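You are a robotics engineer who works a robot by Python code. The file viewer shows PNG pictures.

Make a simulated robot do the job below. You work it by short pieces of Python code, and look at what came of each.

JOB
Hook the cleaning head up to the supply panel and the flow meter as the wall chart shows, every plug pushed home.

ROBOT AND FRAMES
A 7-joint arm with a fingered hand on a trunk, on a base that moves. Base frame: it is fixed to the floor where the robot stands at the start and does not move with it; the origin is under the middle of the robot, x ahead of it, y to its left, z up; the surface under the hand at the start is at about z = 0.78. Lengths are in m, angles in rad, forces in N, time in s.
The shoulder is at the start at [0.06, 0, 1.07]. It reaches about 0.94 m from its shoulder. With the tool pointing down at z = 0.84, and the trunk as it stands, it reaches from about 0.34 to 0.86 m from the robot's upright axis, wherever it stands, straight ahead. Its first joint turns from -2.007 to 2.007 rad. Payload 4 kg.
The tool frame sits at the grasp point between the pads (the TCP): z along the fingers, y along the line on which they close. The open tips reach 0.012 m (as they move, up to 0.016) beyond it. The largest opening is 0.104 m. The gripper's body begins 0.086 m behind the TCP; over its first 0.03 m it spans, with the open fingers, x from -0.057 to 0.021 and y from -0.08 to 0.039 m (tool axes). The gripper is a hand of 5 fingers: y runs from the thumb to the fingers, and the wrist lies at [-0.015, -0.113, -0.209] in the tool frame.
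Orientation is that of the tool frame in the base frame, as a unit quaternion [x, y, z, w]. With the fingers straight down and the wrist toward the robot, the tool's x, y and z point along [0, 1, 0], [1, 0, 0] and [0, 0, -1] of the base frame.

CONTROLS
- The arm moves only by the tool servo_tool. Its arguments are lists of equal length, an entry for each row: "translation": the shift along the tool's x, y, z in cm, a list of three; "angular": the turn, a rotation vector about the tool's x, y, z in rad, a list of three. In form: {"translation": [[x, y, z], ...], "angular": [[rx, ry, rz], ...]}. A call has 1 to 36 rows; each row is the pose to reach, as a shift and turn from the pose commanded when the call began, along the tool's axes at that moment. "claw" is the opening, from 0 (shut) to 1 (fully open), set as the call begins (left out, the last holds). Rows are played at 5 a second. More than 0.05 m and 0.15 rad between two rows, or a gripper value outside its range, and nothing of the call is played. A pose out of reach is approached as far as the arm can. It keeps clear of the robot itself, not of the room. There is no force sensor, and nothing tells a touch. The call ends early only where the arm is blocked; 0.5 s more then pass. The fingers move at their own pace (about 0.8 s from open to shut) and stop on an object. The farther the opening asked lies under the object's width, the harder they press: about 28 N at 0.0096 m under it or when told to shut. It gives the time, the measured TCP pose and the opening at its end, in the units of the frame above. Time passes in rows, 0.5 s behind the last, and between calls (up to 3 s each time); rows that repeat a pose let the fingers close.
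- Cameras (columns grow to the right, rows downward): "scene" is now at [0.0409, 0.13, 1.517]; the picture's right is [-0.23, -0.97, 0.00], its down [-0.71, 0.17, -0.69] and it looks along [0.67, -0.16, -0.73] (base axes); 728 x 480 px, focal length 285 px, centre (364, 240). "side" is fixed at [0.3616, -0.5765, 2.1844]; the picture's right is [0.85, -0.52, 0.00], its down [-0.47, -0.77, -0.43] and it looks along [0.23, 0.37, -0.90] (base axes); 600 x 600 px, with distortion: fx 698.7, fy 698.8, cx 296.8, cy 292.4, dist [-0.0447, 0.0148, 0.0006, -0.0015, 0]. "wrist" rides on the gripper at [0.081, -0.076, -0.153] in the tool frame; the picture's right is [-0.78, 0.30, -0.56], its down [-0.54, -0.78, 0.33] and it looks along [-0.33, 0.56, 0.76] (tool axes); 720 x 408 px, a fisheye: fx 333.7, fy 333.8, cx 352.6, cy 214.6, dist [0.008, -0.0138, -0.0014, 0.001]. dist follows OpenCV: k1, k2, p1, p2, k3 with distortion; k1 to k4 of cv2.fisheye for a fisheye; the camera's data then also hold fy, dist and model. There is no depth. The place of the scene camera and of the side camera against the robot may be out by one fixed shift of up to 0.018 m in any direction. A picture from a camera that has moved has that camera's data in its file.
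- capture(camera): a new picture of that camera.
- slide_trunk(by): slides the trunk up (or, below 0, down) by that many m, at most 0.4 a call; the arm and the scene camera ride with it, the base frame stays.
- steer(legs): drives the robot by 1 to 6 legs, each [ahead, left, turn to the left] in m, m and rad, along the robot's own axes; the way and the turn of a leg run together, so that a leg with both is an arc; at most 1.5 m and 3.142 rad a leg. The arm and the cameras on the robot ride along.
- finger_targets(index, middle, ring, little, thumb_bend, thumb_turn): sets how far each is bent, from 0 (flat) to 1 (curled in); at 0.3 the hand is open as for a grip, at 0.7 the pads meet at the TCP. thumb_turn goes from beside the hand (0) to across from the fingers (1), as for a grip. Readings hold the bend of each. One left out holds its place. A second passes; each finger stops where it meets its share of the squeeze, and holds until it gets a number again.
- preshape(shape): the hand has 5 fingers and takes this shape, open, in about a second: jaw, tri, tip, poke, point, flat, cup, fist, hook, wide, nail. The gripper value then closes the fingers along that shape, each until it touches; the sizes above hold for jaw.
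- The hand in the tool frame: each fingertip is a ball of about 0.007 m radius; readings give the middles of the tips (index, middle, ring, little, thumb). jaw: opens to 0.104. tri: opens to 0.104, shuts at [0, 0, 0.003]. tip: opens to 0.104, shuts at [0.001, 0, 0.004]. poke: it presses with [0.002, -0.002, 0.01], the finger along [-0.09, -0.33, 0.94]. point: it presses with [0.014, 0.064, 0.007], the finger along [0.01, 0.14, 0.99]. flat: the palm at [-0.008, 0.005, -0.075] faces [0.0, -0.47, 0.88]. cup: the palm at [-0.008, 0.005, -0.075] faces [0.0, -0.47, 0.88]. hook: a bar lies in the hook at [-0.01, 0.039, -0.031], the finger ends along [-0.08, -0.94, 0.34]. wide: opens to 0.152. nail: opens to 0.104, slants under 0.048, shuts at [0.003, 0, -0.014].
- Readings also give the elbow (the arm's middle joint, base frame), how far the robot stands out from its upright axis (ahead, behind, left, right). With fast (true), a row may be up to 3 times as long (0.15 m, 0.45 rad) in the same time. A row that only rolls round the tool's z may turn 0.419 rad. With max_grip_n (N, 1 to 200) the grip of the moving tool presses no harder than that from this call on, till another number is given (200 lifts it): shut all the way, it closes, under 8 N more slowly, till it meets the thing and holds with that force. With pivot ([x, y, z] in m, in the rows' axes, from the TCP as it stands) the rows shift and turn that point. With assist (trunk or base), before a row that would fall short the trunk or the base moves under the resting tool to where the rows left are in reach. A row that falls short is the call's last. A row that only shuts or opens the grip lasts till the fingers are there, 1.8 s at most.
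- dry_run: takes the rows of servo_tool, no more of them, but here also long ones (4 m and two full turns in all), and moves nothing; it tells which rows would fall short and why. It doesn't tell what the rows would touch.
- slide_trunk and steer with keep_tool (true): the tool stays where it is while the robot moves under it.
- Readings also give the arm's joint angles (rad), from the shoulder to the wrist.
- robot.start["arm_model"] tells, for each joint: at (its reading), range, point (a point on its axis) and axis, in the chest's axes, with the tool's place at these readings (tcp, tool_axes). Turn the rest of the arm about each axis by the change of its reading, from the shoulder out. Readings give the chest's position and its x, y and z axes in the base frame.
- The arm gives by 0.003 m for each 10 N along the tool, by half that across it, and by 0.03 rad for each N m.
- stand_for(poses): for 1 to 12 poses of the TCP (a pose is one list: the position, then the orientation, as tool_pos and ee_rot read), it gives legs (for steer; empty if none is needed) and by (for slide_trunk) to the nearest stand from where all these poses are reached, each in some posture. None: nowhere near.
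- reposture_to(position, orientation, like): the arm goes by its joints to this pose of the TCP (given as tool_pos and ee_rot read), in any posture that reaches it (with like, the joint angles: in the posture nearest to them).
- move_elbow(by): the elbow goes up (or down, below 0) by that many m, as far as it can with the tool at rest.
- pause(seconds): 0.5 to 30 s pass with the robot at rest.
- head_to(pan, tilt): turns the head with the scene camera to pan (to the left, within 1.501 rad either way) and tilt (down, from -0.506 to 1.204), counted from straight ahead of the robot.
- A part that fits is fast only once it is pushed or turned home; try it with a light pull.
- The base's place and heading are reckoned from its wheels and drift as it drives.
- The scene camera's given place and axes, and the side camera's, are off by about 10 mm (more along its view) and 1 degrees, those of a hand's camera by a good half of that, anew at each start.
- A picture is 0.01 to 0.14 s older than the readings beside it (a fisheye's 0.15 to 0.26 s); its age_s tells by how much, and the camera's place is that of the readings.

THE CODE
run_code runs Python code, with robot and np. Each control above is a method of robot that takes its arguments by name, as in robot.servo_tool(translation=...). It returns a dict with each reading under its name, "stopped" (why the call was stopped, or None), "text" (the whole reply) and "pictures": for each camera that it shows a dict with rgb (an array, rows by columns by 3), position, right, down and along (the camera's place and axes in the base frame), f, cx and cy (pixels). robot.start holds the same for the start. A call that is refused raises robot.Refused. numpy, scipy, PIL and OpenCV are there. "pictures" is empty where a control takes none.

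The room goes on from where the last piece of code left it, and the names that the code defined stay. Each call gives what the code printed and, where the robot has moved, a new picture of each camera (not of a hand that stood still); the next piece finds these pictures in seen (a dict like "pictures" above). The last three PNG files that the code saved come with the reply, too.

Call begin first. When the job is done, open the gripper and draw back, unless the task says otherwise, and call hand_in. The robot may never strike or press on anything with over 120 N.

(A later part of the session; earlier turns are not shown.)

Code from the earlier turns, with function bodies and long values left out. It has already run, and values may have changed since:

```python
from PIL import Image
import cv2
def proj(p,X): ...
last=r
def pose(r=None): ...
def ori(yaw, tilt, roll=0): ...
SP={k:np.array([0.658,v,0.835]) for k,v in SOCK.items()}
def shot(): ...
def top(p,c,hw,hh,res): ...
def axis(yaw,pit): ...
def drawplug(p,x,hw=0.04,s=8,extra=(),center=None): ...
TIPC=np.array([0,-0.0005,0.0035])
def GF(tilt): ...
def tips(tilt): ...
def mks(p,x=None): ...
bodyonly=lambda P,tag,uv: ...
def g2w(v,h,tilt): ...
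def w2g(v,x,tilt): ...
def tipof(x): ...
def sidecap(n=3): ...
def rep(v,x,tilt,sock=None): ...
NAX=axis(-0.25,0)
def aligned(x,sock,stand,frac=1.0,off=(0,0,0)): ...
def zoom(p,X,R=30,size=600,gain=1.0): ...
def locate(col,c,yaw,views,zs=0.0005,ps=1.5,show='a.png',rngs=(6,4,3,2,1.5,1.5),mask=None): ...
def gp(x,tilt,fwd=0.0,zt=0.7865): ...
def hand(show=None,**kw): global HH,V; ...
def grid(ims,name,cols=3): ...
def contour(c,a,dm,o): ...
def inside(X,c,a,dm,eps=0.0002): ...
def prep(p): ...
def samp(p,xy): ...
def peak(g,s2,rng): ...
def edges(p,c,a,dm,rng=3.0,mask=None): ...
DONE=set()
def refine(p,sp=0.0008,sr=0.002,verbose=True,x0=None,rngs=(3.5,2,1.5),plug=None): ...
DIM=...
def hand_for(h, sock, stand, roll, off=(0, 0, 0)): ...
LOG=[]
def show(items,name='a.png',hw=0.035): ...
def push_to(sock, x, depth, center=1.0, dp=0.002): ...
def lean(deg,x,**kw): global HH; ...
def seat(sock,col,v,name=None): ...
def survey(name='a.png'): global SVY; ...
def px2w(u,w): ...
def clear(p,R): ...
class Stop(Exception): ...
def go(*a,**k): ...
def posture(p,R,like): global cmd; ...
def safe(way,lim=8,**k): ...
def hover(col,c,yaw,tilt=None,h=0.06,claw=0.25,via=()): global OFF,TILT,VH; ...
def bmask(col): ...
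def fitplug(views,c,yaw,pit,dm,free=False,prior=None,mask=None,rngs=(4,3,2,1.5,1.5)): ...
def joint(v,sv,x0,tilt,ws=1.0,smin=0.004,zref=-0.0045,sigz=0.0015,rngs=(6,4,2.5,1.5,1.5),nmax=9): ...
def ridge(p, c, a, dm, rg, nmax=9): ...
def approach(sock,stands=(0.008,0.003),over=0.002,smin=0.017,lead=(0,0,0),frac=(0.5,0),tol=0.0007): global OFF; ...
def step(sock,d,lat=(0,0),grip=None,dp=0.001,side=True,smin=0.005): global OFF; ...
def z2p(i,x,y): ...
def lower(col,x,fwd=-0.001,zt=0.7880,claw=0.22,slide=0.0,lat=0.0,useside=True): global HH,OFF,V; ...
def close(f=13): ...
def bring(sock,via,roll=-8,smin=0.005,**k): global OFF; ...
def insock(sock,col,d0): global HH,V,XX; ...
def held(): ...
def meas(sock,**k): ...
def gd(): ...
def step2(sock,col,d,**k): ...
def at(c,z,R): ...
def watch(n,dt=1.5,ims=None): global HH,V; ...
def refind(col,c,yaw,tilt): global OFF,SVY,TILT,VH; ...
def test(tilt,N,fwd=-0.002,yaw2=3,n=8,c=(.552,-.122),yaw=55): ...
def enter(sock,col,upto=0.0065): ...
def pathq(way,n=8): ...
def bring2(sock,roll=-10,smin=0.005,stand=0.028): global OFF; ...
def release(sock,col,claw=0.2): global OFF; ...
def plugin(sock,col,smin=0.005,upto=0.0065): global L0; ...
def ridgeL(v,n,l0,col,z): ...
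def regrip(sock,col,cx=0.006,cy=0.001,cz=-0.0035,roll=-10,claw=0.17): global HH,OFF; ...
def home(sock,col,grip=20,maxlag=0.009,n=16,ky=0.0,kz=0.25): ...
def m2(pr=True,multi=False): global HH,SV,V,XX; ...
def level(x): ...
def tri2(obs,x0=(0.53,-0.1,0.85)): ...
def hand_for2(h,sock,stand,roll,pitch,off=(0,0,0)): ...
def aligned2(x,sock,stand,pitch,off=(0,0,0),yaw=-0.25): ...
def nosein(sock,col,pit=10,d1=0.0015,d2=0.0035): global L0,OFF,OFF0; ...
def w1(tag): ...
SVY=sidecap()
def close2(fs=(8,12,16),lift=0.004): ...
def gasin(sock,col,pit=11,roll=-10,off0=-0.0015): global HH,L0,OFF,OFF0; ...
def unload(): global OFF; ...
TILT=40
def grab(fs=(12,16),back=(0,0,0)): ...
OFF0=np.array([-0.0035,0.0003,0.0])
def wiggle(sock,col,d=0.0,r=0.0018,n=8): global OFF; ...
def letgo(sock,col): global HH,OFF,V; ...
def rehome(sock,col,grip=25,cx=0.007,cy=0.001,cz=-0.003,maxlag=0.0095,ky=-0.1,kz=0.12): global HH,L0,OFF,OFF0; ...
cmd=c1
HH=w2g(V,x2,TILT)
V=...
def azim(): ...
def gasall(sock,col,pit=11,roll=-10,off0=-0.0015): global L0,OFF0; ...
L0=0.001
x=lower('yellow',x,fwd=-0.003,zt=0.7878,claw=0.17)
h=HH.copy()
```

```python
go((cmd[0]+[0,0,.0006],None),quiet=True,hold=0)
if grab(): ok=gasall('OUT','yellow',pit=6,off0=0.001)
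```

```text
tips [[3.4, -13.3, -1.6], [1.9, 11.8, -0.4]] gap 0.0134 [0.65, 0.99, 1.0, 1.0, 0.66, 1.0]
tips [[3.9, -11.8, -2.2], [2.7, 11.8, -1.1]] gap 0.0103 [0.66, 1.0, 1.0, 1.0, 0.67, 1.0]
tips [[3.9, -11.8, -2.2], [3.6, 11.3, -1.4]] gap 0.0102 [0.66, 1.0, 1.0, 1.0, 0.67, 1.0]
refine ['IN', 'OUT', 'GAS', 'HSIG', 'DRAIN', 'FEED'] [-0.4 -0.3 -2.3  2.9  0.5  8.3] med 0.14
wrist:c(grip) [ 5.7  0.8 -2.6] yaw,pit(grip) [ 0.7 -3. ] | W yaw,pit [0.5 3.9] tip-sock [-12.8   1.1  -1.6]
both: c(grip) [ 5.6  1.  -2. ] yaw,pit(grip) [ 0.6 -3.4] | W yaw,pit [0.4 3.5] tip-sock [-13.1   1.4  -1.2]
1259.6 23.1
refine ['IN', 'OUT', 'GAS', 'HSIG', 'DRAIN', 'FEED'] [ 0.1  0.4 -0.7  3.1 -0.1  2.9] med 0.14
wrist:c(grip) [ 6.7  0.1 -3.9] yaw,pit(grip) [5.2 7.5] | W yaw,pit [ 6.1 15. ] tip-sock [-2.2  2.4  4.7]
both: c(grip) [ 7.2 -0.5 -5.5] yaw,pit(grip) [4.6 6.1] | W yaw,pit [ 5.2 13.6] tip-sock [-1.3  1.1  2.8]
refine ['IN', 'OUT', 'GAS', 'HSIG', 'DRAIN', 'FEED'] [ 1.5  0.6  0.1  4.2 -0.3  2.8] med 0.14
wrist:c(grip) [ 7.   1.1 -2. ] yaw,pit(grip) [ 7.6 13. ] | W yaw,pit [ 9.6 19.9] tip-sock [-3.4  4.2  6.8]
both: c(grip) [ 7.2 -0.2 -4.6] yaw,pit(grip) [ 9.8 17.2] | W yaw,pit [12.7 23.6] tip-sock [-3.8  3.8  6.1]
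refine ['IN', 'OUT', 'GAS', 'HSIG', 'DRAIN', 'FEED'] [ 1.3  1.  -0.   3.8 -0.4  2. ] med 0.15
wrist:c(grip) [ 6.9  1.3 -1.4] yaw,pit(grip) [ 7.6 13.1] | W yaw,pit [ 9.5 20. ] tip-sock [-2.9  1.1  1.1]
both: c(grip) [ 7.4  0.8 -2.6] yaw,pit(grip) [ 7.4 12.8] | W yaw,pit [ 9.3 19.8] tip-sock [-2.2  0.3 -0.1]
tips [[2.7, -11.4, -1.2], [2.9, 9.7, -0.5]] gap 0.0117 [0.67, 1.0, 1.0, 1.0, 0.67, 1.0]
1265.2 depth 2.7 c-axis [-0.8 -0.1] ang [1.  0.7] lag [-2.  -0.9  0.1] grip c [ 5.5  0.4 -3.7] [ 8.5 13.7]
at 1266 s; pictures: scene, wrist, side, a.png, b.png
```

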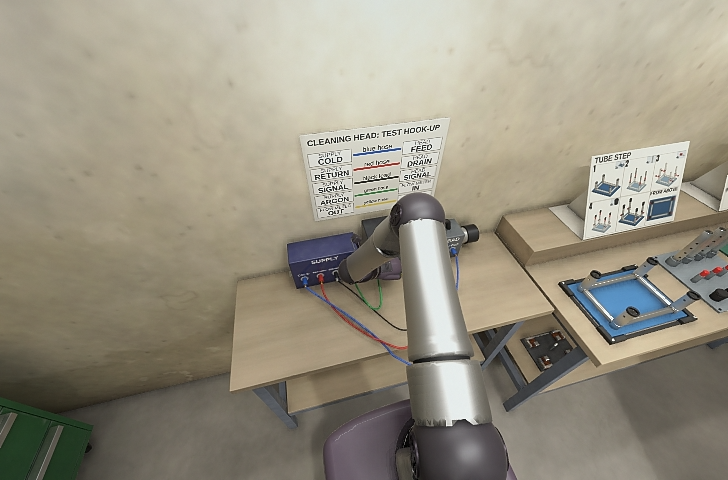

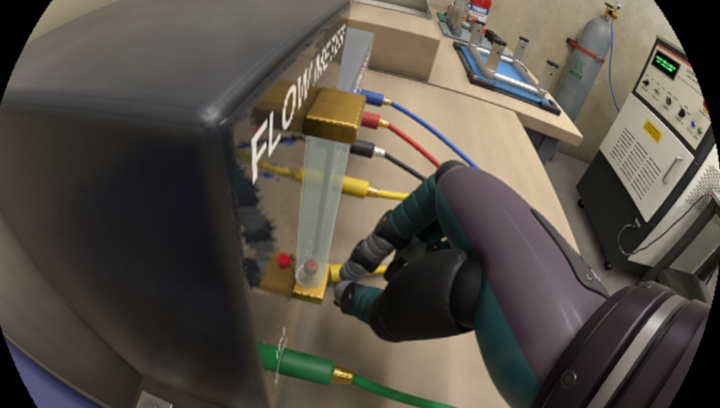

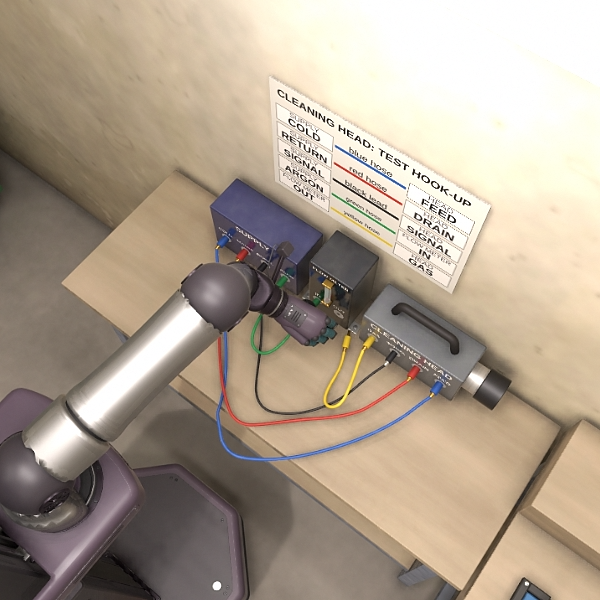

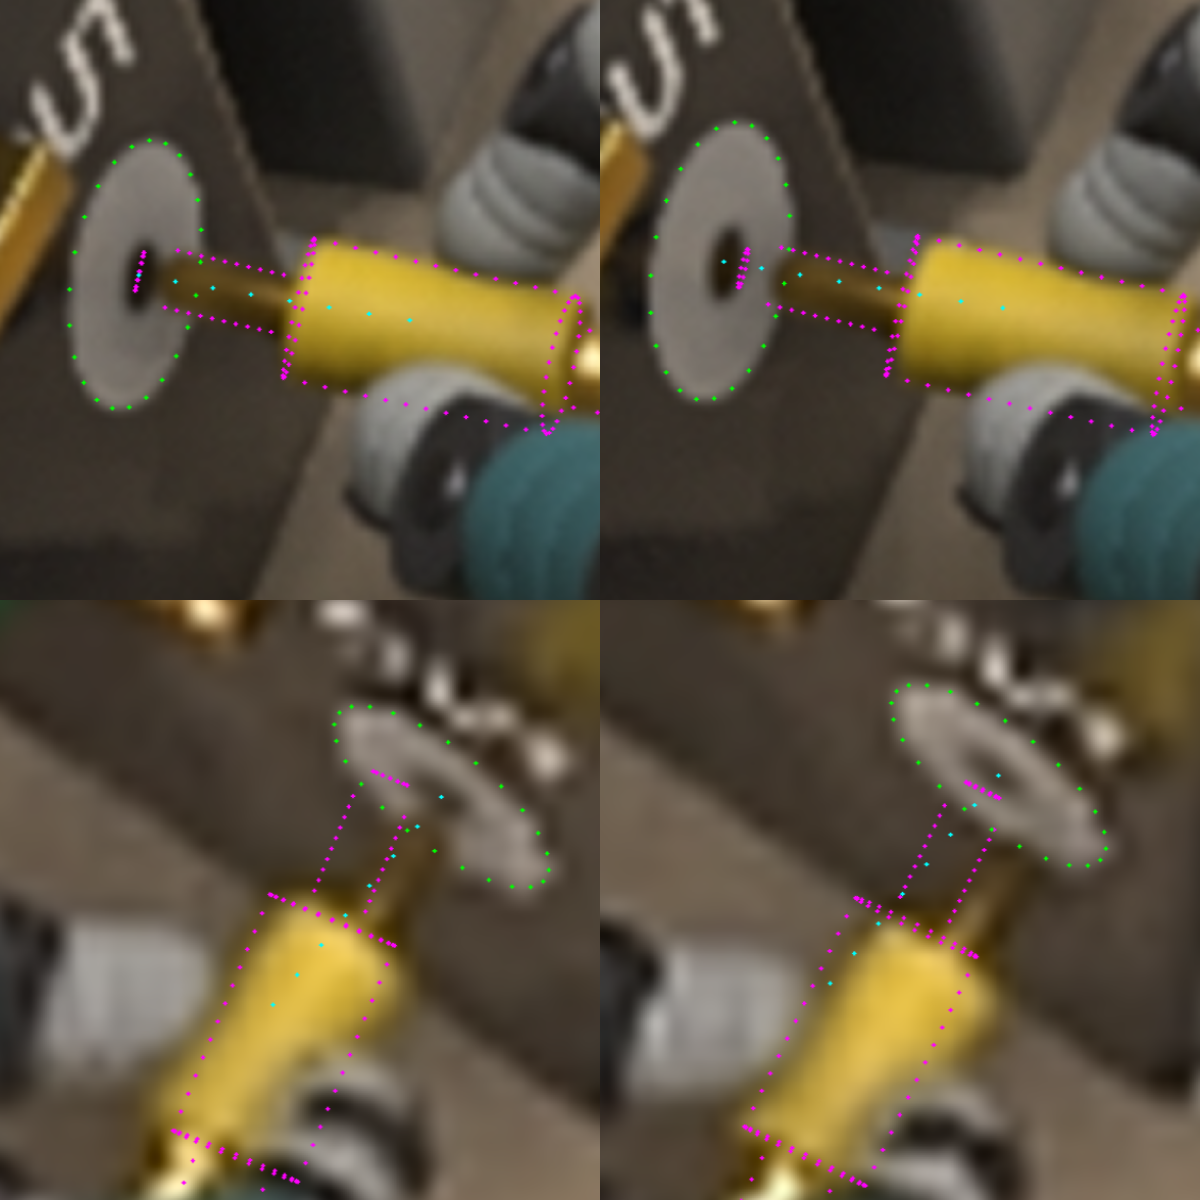

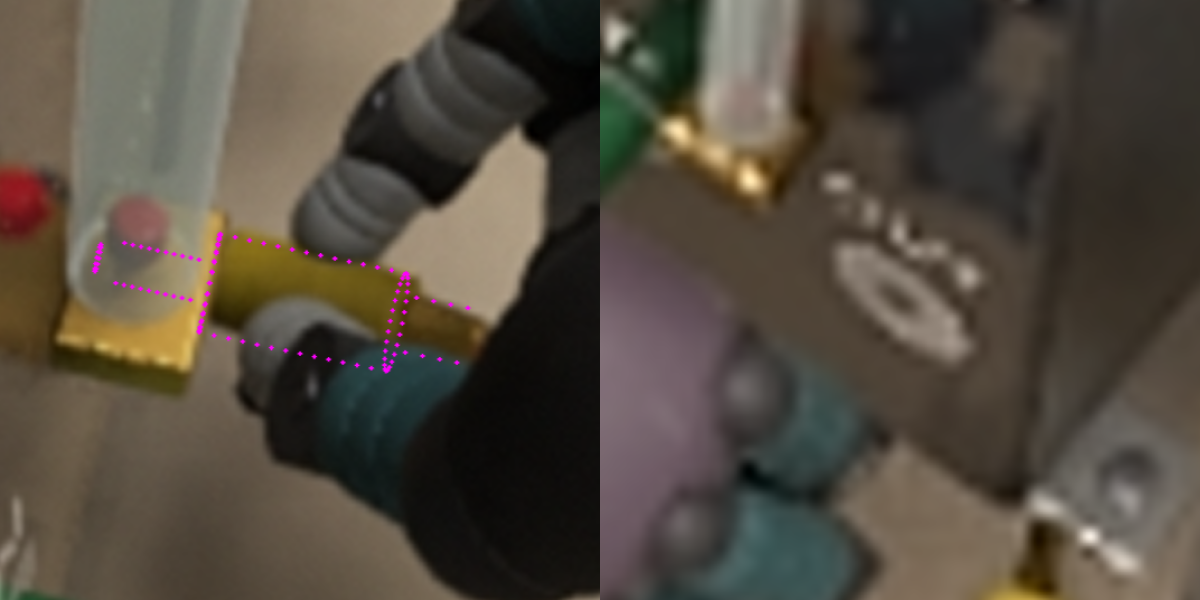

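```python
print(clear(*cmd),cmd[0],pose()[0])
go((cmd[0]+[-0.04,0,0.0],None),dp=0.01,quiet=True)
safe([(cmd[0]+[-0.03,0,0.05],ori(0,38,-8))],claw=0.2,max_grip_n=200,dp=0.02,quiet=True,lim=3)
safe([(np.array([.50,-.55,.97]),ori(10,38,-5)),(np.array([.42,-.70,.96]),ori(10,35,-10))],dp=0.04,hold=1)
survey('c.png')
```

```text
[27. 15. 35. 38. 34. 90. 34. 16.] [ 0.6263 -0.3788  0.8404] [ 0.6255 -0.3799  0.8408]
at [ 0.4229 -0.701   0.9581] err mm [ 2.9 -1.  -1.9] deg [0.32 0.2  0.25] gap 0.0218 q [1.126, 0.874, 0.159, 1.934, -0.19, -0.641, 0.672]
at 1272 s; pictures: scene, wrist, side, c.png
```

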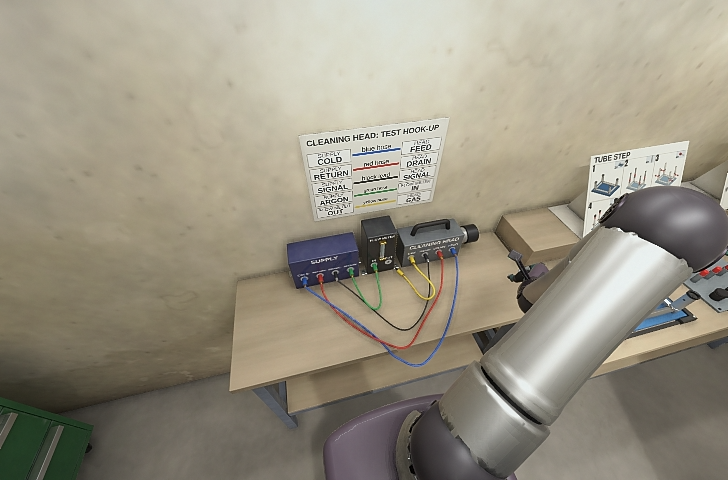

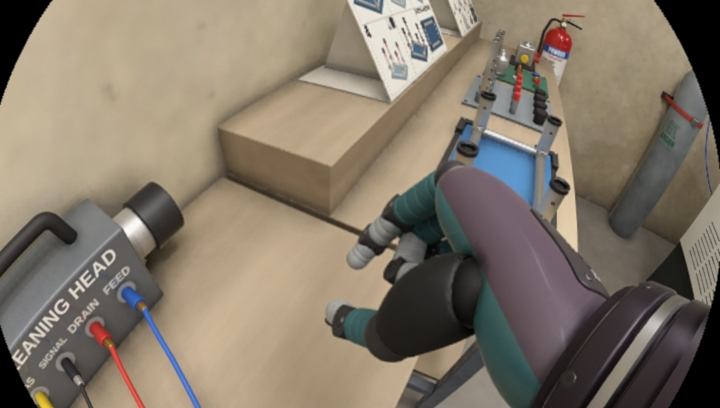

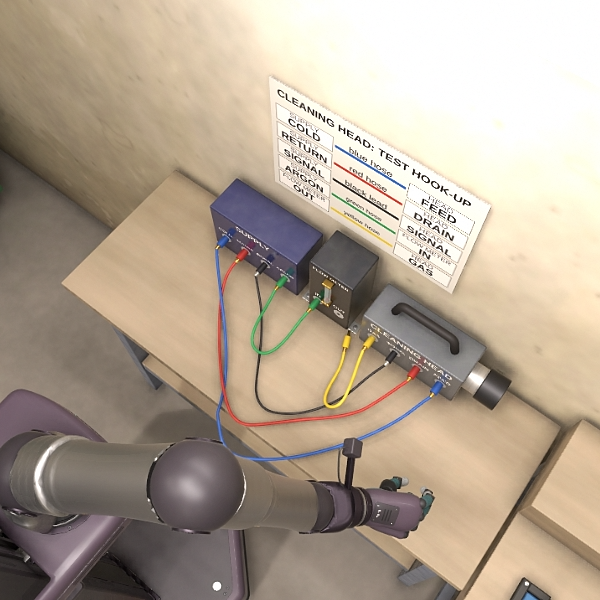

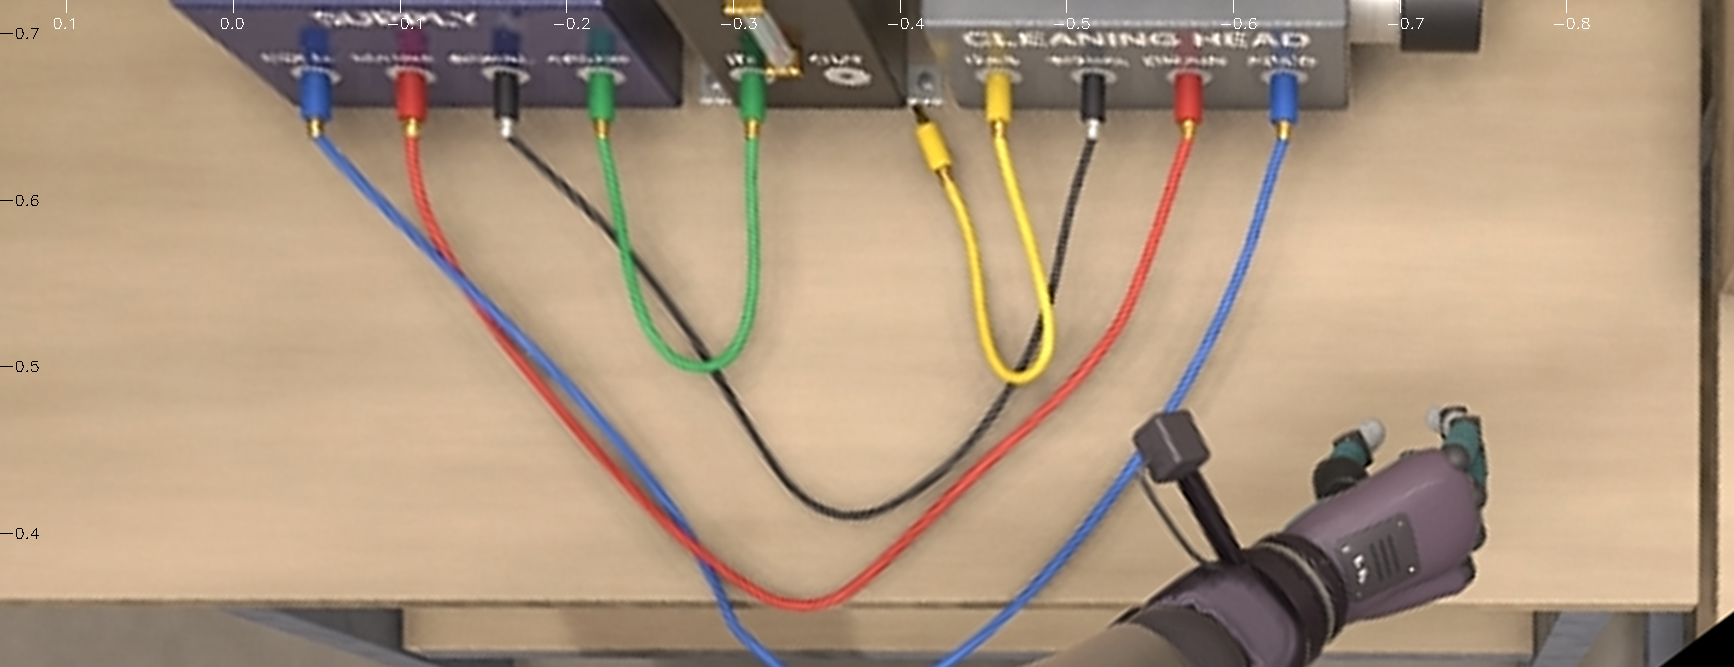

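```python
PRI={'h':None,'sy':1.0,'sp':2.0}
def joint(v,sv,x0,tilt,ws=1.0,smin=0.004,zref=-0.0045,sigz=0.0015,rngs=(6,4,2.5,1.5,1.5),nmax=9):
    x=x0.copy();dx=np.r_[[1e-5]*3,.01,.01];M=(v['eR']@GF(tilt).T).T
    h=w2g(v,x0,tilt) if PRI['h'] is None else PRI['h']
    for rg in rngs:
        a=axis(x[3],x[4]);c=x[:3].copy();near=tipof(x)[0]>0.646
        def mw(P,t,uv):
            m=(t!='fs')&(P[:,0]<nmax)&~(np.isin(t,('bs','br'))&(((P-c)@M.T)[:,1]>0)&((P-c)@a<0.0095))
            if near or rg>2.6: m&=t!='pt'
            if rg>2.6: m&=t!='ps'
            return m
        E=[(v,1.0,edges(v,c,a,x[5:],rg,mw))]
        if sv is not None: E.append((sv,ws,edges(sv,c,a,x[5:],max(1,rg/2.2),lambda P,t,uv:((P-c)@a>smin)&(P[:,0]<nmax)&((t!='pt') if near else True)&(~np.isin(t,('ps','pt')) if rg>2.6 else True))))
        def f(y):
            aa=axis(y[3],y[4]);e=[w*((proj(p,contour(y[:3],aa,x[5:],p['position'])[0][i])-t)*n).sum(1) for p,w,(i,t,n) in E];g=M@aa
            e.append([.4*((M@(y[:3]-v['ep']))[2]-zref)/sigz,(np.degrees(np.arcsin(g[2]))-h[4])/PRI['sp']*.6,(np.degrees(np.arctan2(g[1],g[0]))-h[3])/PRI['sy']*.6]);return np.concatenate(e)
        for it in range(5):
            y=x[:5];e=f(y);J=np.stack([(f(y+np.eye(5)[i]*dx[i])-e)/dx[i] for i in range(5)],1);w=1/(1+(e/max(0.35,rg/5))**2);w[-3:]=1
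            x[:5]=y-np.linalg.solve(J.T@(J*w[:,None])+np.diag(1e-3/np.r_[[.001]*3,2,2]**2),J.T@(w*e))
    return x
def replay(sock,h0,es):
    out=[];h=h0.copy()
    for s,v,sv,xx,t in es:
        PRI['h']=h.copy()
        x=joint(v,None,g2w(v,h,40),40,rngs=(5,3.5,2.5,1.5,1.5));x=joint(v,sv,x,40,1.0,smin=.005,rngs=(4,2.5,1.5,1.5));print(t,'new ',end='');rep(v,x,40,sock);print('       old ',end='');rep(v,xx,40,sock)
        h=w2g(v,x,40);out.append((s,v,sv,x,t))
    PRI['h']=None
    return out
h0=np.r_[.006,.0003,-.005,0,-1,DIM['yellow']]
for s_ in ('GAS','IN'): replay(s_,h0,[e for e in LOG if len(e)==5 and e[0]==s_ and e[2] is not None][:2])
o=replay('OUT',h0,[e for e in LOG if len(e)==5 and e[0]=='OUT' and e[2] is not None])
show(o,hw=.028)
```

```text
1223.7 new c(grip) [ 5.7  3.  -3.8] yaw,pit(grip) [ 0.3 -1.4] | W yaw,pit [0.1 3.6] tip-sock [-9.3  4.2 -0.8]
       old c(grip) [ 5.7  3.  -3.8] yaw,pit(grip) [ 0.4 -1.4] | W yaw,pit [0.3 3.5] tip-sock [-9.3  4.2 -0.8]
1224.9 new c(grip) [ 6.   2.7 -4.5] yaw,pit(grip) [ 0.5 -1. ] | W yaw,pit [-0.1  3.4] tip-sock [-2.7 -0.7 -0.2]
       old c(grip) [ 5.9  2.7 -4.5] yaw,pit(grip) [ 0.6 -1.1] | W yaw,pit [-0.   3.3] tip-sock [-2.8 -0.6 -0.2]
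1047.8 new c(grip) [ 5.4  0.3 -4.8] yaw,pit(grip) [-1.5 -0.6] | W yaw,pit [-2.3  5.7] tip-sock [-11.7  -0.6  -0.4]
       old c(grip) [ 5.4  0.6 -4.6] yaw,pit(grip) [-2.8 -1.2] | W yaw,pit [-3.6  5.2] tip-sock [-11.8  -0.9  -0.5]
1048.6 new c(grip) [ 5.3  0.7 -4.2] yaw,pit(grip) [-2.2  0.1] | W yaw,pit [0.6 5.3] tip-sock [-4.3  0.6  1.3]
       old c(grip) [ 5.   1.  -3.9] yaw,pit(grip) [-3.2 -1.9] | W yaw,pit [-0.8  3.5] tip-sock [-4.5  0.3  0.7]
1259.6 new c(grip) [ 5.7  1.  -2.4] yaw,pit(grip) [ 0.6 -2.4] | W yaw,pit [0.6 4.4] tip-sock [-13.    1.3  -1.1]
       old c(grip) [ 5.6  1.  -2. ] yaw,pit(grip) [ 0.6 -3.4] | W yaw,pit [0.4 3.5] tip-sock [-13.1   1.4  -1.2]
1260.6 new c(grip) [ 6.2  0.4 -3.4] yaw,pit(grip) [ 0.7 -2.4] | W yaw,pit [-0.3  6. ] tip-sock [-1.9 -0.2  0.9]
       old c(grip) [ 7.2 -0.5 -5.5] yaw,pit(grip) [4.6 6.1] | W yaw,pit [ 5.2 13.6] tip-sock [-1.3  1.1  2.8]
1261.2 new c(grip) [ 6.1  0.3 -3.7] yaw,pit(grip) [ 0.7 -2.9] | W yaw,pit [-0.4  5.5] tip-sock [-2.2 -1.3 -1.6]
       old c(grip) [ 7.2 -0.2 -4.6] yaw,pit(grip) [ 9.8 17.2] | W yaw,pit [12.7 23.6] tip-sock [-3.8  3.8  6.1]
1261.9 new c(grip) [ 6.5 -0.1 -4.5] yaw,pit(grip) [ 0.6 -3. ] | W yaw,pit [-0.5  5.4] tip-sock [-1.  -5.3 -8.6]
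       old c(grip) [ 7.4  0.8 -2.6] yaw,pit(grip) [ 7.4 12.8] | W yaw,pit [ 9.3 19.8] tip-sock [-2.2  0.3 -0.1]
at 1272 s; pictures: none, as the robot has not moved
```

```python
Image.fromarray(np.vstack([np.hstack([cv2.resize(drawplug(v,x,hw=.028),(420,420)) for s,v,sv,x,t in o]),np.hstack([cv2.resize(drawplug(sv,x,hw=.028),(420,420)) for s,v,sv,x,t in o])])).save('d.png')
cam=np.array([.081,-.076,-.153])
for tl in (40,45,50):
    TILT=tl;h=h0.copy();h[3:5]=0
    for st in (0.003,-0.006,-0.0145):
        p,R=hand_for2(h,'OUT',st,-10,0);c=p+R@cam
        # first visible point of the axis, looking past the fitting's front lower corner
        vis=[s_ for s_ in np.arange(0,.04,.001) if not any(((q>=(.64,-.363,.87))&(q<=(.656,-.341,.955))).all() for q in np.linspace(SP['OUT']-NAX*s_,c,150))]
        print(tl,st,'visible from',vis[0],'clear',clear(p,R))
TILT=40
```

```text
40 0.003 visible from 0.0 clear [ 65.  36.  63.  55.  59. 140.  44.  27.]
40 -0.006 visible from 0.002 clear [ 57.  27.  54.  47.  50. 131.  35.  20.]
40 -0.0145 visible from 0.004 clear [ 50.  19.  46.  40.  42. 123.  26.  14.]
45 0.003 visible from 0.0 clear [ 77.  39.  69.  58.  65. 128.  46.  29.]
45 -0.006 visible from 0.0 clear [ 69.  31.  60.  51.  56. 128.  37.  21.]
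45 -0.0145 visible from 0.0 clear [ 62.  22.  52.  44.  48. 128.  28.  15.]
50 0.003 visible from 0.0 clear [ 90.  42.  75.  62.  70. 114.  47.  30.]
50 -0.006 visible from 0.0 clear [ 82.  34.  66.  54.  61. 114.  38.  23.]
50 -0.0145 visible from 0.0 clear [ 74.  25.  58.  47.  53. 114.  30.  17.]
at 1272 s; pictures: d.png
```

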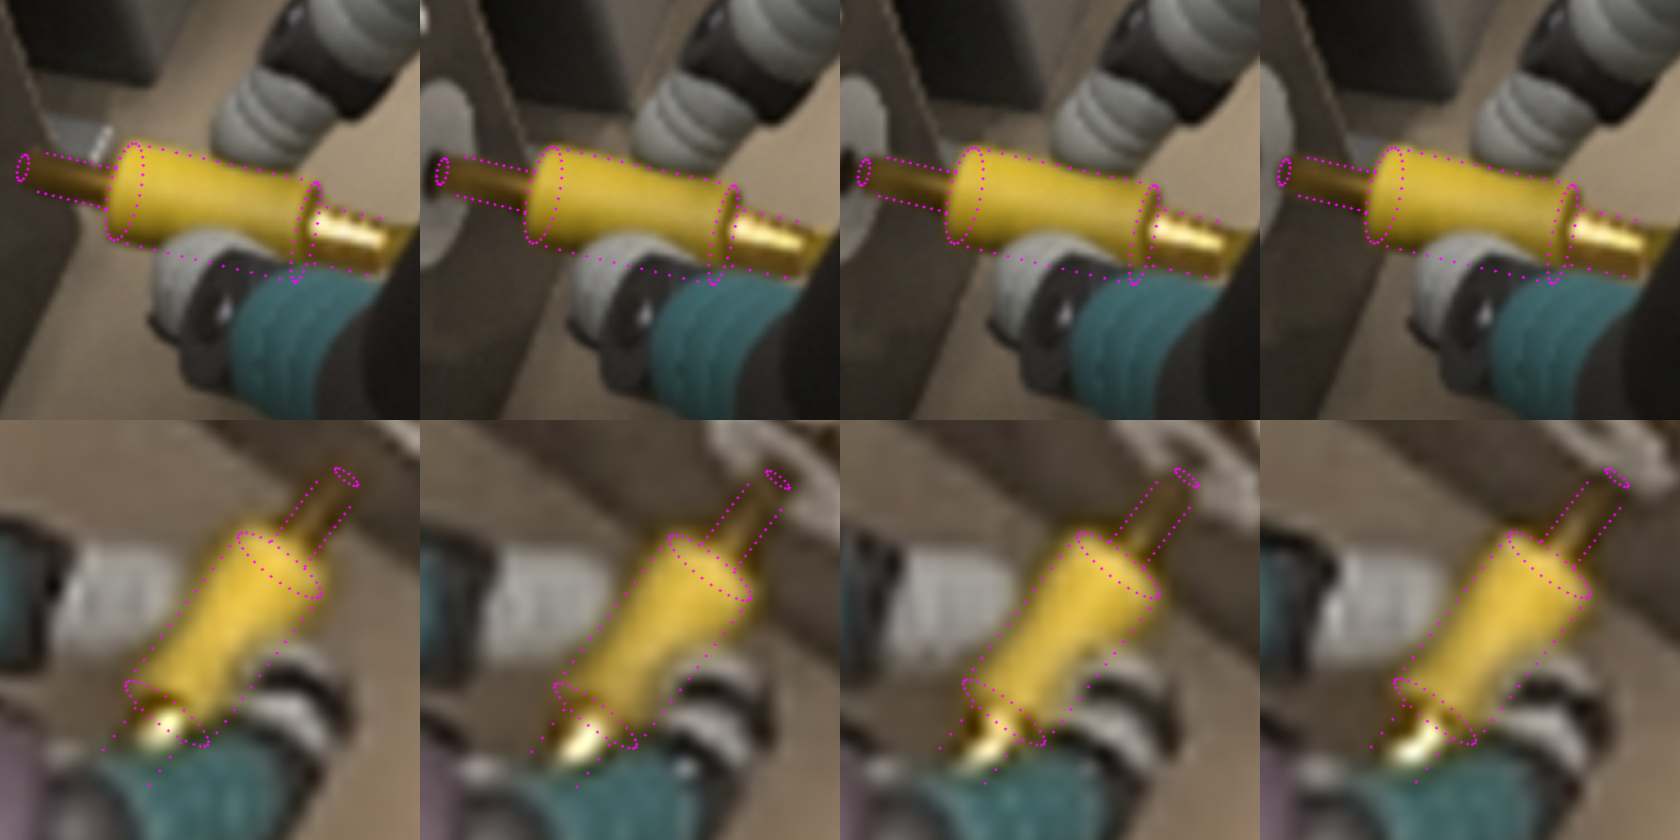

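```python
TILT=42;OFF=np.zeros(6)
HY=6
p,R=gp(np.r_[0.632,-0.420,0,HY],TILT,-.003,.788);ph=p-axis(HY,0)*0.025+[0,0,.06];print(clear(p,R),clear(ph,R))
safe([(np.array([.50,-.55,.97]),ori(10,38,-5)),(ph+[-.01,0,.035],R),(ph,R)],lim=5,claw=0.19,max_grip_n=200,dp=0.03,hold=1)
VH=refine(shot(),sp=0.0015);OFF=VH['off'].copy()
x=locate('yellow',(0.632,-0.420),22,[VH,SVY],zs=.001,ps=3,rngs=(5,3,2,1.5,1.5),mask=lambda P,t,uv:~np.isin(t,('fs','pt')))
print(last['joint angles'])
```

```text
[ 46.  30.  61.  39.  37. 108.  20.  12.] [ 97.  61.  88.  73.  92. 157.  57.  55.]
at [ 0.6029 -0.4225  0.8486] err mm [ 1.   1.1 -2. ] deg [-0.13  0.03  0.15] gap 0.0188 q [0.422, 1.208, 0.304, 1.792, 0.634, -0.942, 0.579]
refine ['IN', 'OUT', 'GAS', 'HSIG', 'DRAIN', 'FEED'] [ 0.3  0.5 -1.  -0.9 -0.1  2.1] med 0.14
plug [ 0.6309 -0.4206  0.7878 22.9487  2.2857] res 0.14 110
[0.424, 1.208, 0.302, 1.792, 0.632, -0.942, 0.579]
at 1277 s; pictures: scene, wrist, side, a.png
```

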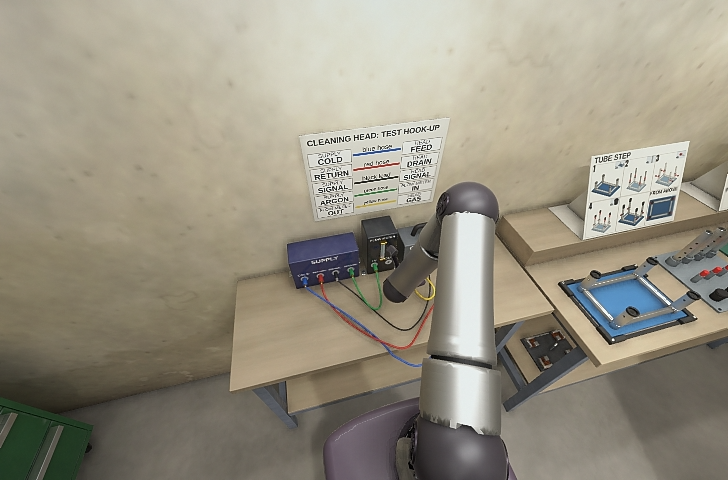

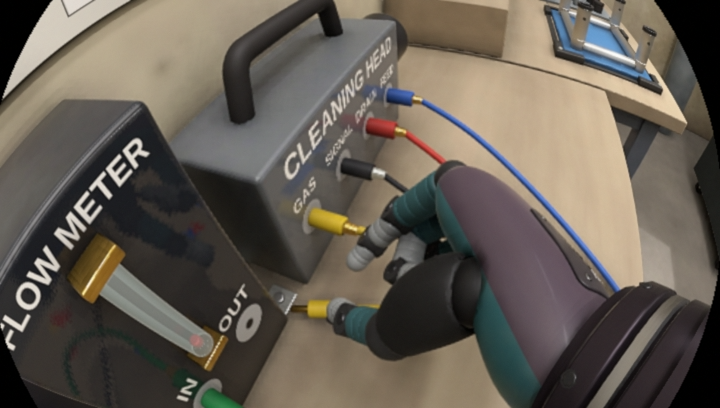

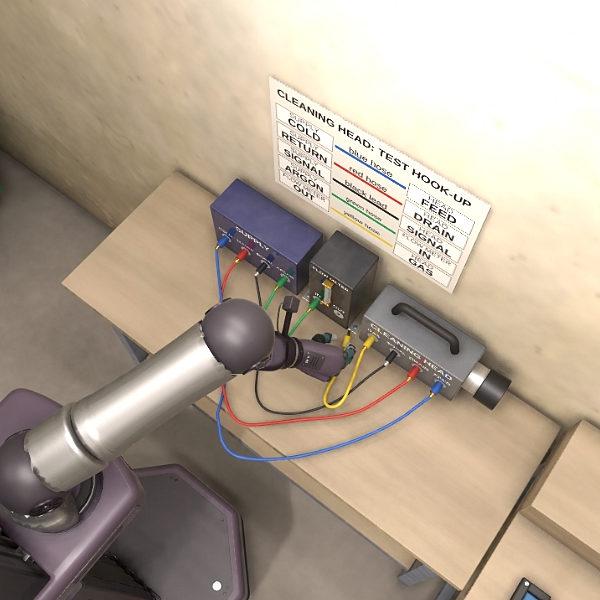

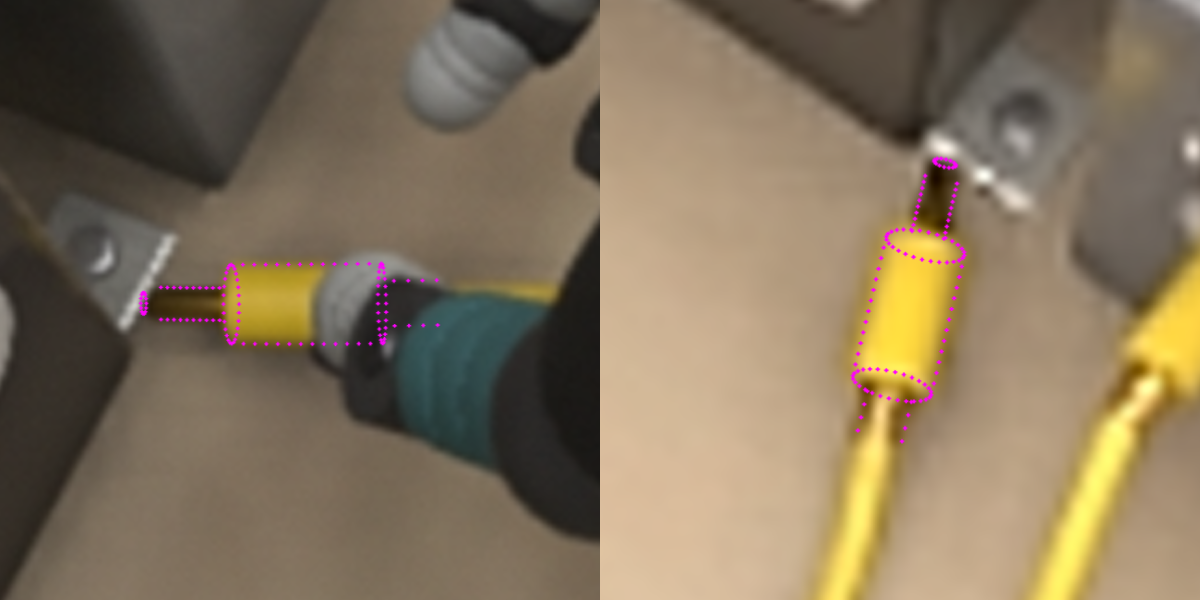

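```python
c=x[:3]-axis(x[3],0)*0.003;c[2]=0.788
p=c-R@TIPC-OFF[:3]
safe([(p+[-.006,.012,.04],R),(p+[-.001,.010,.018],R),(p+[0,0,.014],R)],dp=0.01,hold=1,lim=3,quiet=True)
va=refine(shot(),sp=0.001);OFF=va['off'].copy()
x=locate('yellow',x,x[3],[va,SVY],zs=.001,ps=2,rngs=(4,3,2,1.5,1.5),mask=bmask('yellow'))
c=x[:3]-axis(x[3],0)*0.003;c[2]=0.7878;p=c-R@TIPC-OFF[:3]
go([(p+[0,0,.008],R),(p,R)],dp=0.004,hold=1)
V=refine(shot(),sp=0.001);tips(TILT)
x2=locate('yellow',x,x[3],[V],zs=.0005,ps=1,rngs=(5,3,2,1.5),mask=bmask('yellow'));HH=w2g(V,x2,TILT);print((HH[:3]*1000).round(1),HH[3:5],V['ep'])
Image.fromarray(np.hstack([zoom(V,V['ep']+[0,0,-.003],70,600,gain=1.1),zoom(sidecap(),V['ep'],35,600)])).save('a.png')
```

```text
refine ['IN', 'OUT', 'GAS', 'HSIG', 'DRAIN', 'FEED'] [ 1.7  0.6 -0.4 -0.9  0.3  1.7] med 0.14
plug [ 0.6304 -0.4205  0.7887 22.195  -0.96  ] res 0.23 122
at [ 0.6258 -0.4227  0.791 ] err mm [2.1 0.4 0.2] deg [-0.09  0.03  0.04] gap 0.0195 q [0.387, 1.381, 0.281, 1.606, 0.613, -0.929, 0.583]
refine ['IN', 'OUT', 'GAS', 'HSIG', 'DRAIN', 'FEED'] [ 1.3  0.2  0.9 -1.5 -0.2  1.4] med 0.14
tips [[3.4, -16.4, -1.7], [3.0, 18.3, -1.6]] gap 0.018 [0.62, 0.93, 0.95, 0.96, 0.62, 1.0]
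plug [ 0.6305 -0.4205  0.7873 22.5432 -0.3172] res 0.22 64
[ 5.8  1.7 -4.4] [16.4632 -0.2938] [ 0.625  -0.4228  0.7916]
at 1281 s; pictures: scene, wrist, side, a.png
```

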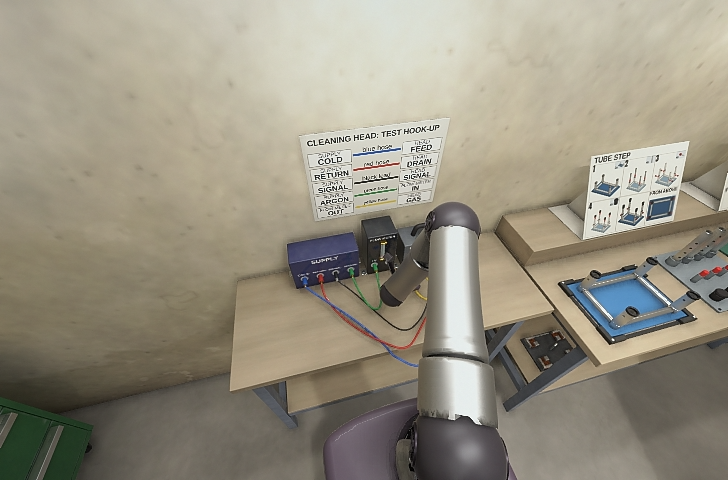

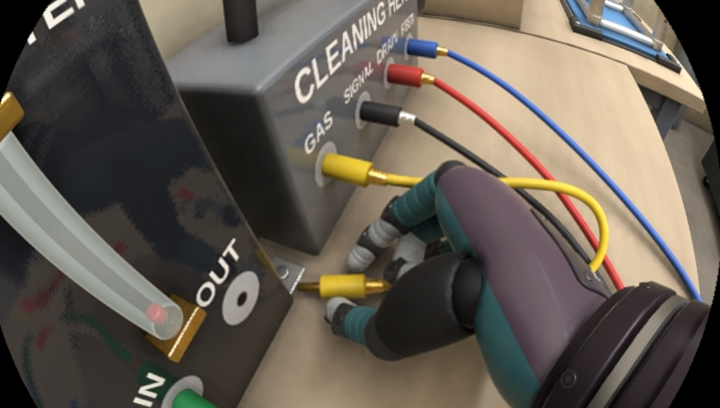

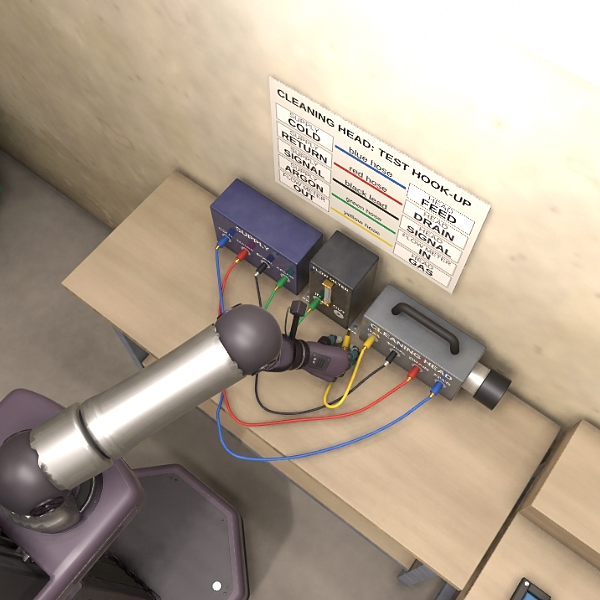

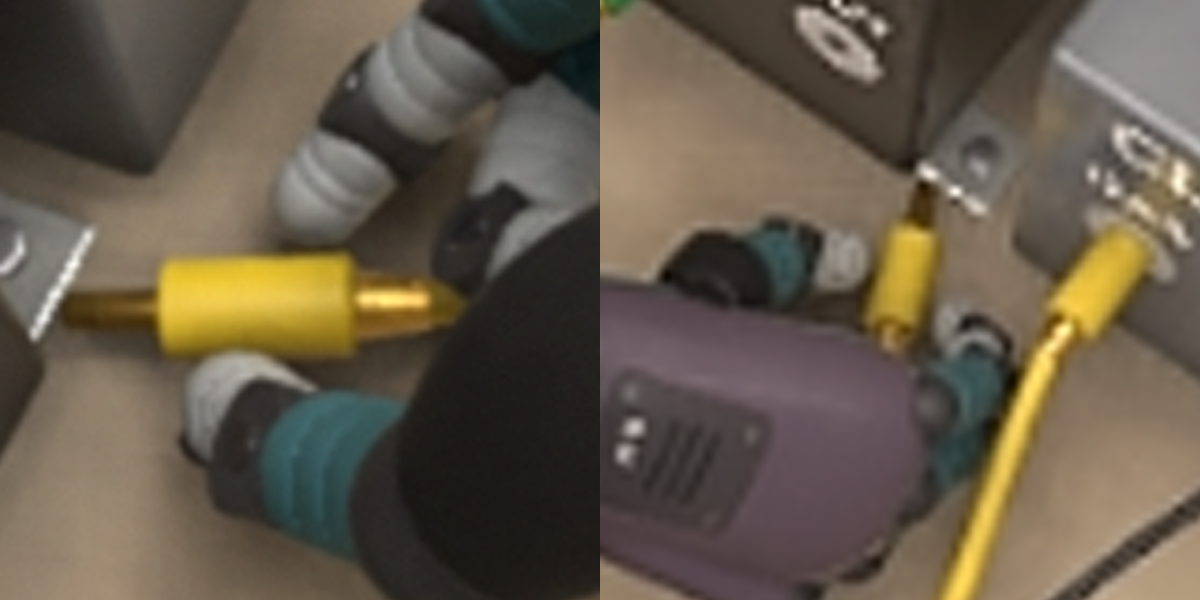

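```python
go((cmd[0]+[0,0.0005,-.0003],None),quiet=True,hold=0)
zb=cmd[0][2]
if grab(fs=(),back=(-.008,.002,0)):
    go((np.array([0.592,-0.392,zb+.007]),None),dp=0.012,hold=1,quiet=True);tips(TILT)
    HH[1:5]=(.0008,-.0045,6,0);PRI.update(h=HH.copy(),sy=8,sp=3)
    x=m2();print((HH[:3]*1000).round(1),HH[3:5])
    PRI.update(h=None,sy=1,sp=2)
    show(LOG[-1:],hw=.035)
```

```text
tips [[3.9, -10.7, -3.5], [2.8, 12.9, -1.2]] gap 0.006 [0.65, 0.99, 1.0, 1.0, 0.67, 1.0]
tips [[3.9, -10.7, -3.5], [2.8, 12.9, -1.2]] gap 0.006 [0.65, 0.99, 1.0, 1.0, 0.67, 1.0]
tips [[3.9, -10.7, -3.5], [2.8, 12.9, -1.2]] gap 0.0059 [0.65, 0.98, 1.0, 1.0, 0.67, 1.0]
c(grip) [ 4.6  2.2 -3.2] yaw,pit(grip) [12.5 -2.5] | W yaw,pit [18.6 -2.5]
[ 4.6  2.2 -3.2] [12.5138 -2.4983]
at 1286 s; pictures: scene, wrist, side, a.png
```

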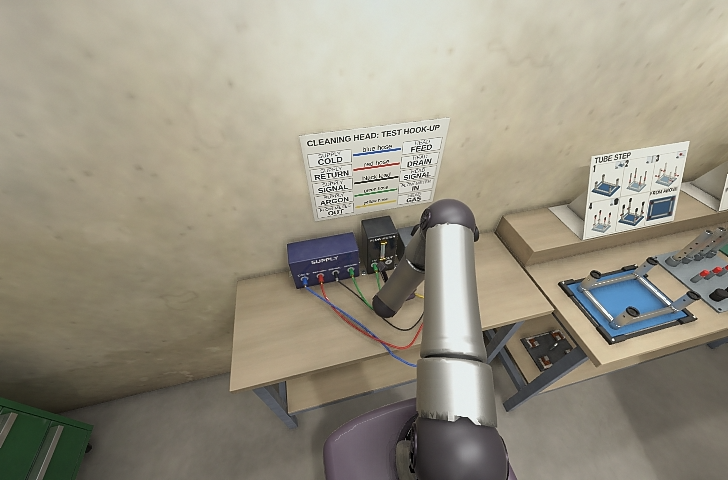

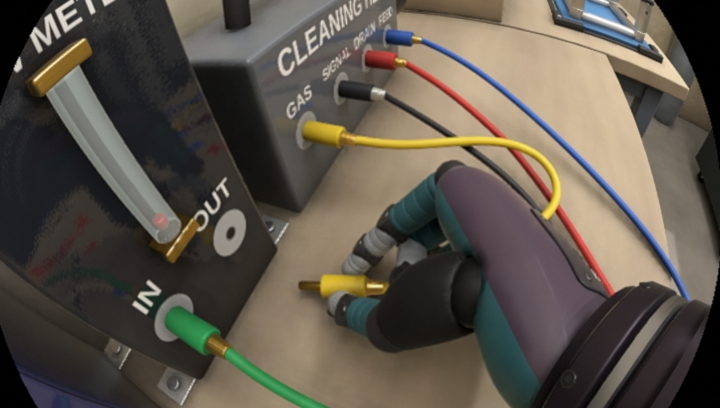

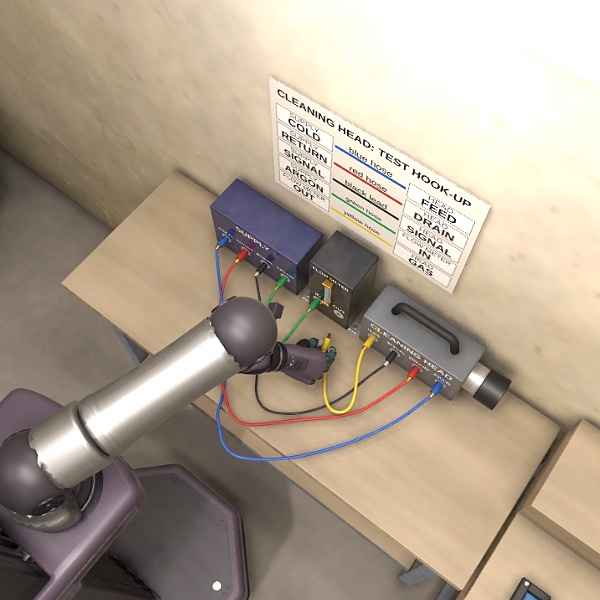

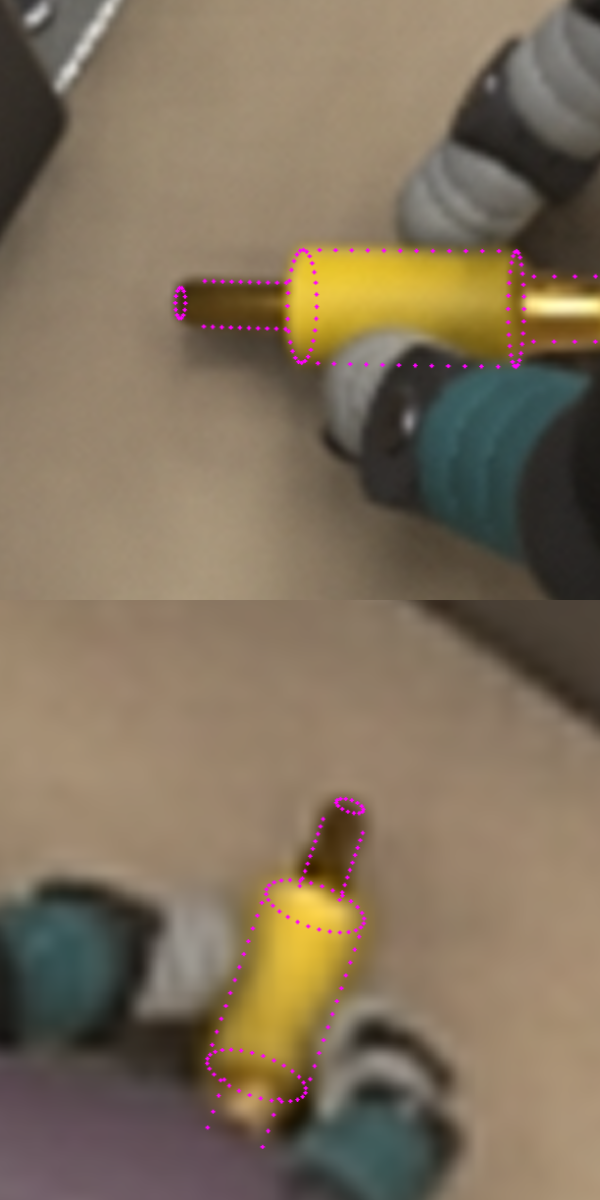

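```python
go([(np.array([0.58,-0.392,zb+.006]),ori(0,42)),(np.array([0.58,-0.392,zb+.0008]),ori(0,42))],dp=0.005,hold=1,quiet=True)
go((cmd[0],None),claw=0.19,max_grip_n=200,hold=4,quiet=True)
go((cmd[0]+[-.008,0,.028],None),dp=0.01,hold=1,quiet=True)
VH=refine(shot(),sp=0.0015);OFF=VH['off'].copy();SVY=sidecap()
Image.fromarray(np.hstack([top(VH,(0.59,-0.39,.788),.05,.05,.0002),top(SVY,(0.59,-0.39,.788),.05,.05,.0002)])).save('b.png')
x=locate('yellow',(0.586,-0.390),12,[VH],zs=.0003,ps=2,rngs=(6,4,3,2,1.5,1.5),mask=lambda P,t,uv:t!='fs')
```

```text
refine ['IN', 'OUT', 'GAS', 'HSIG', 'DRAIN', 'FEED'] [ 1.   0.5 -1.3 -0.6  0.2  5.9] med 0.13
plug [ 0.5875 -0.3919  0.7868  6.9673 -1.1826] res 0.18 56
at 1292 s; pictures: scene, wrist, side, b.png, a.png
```

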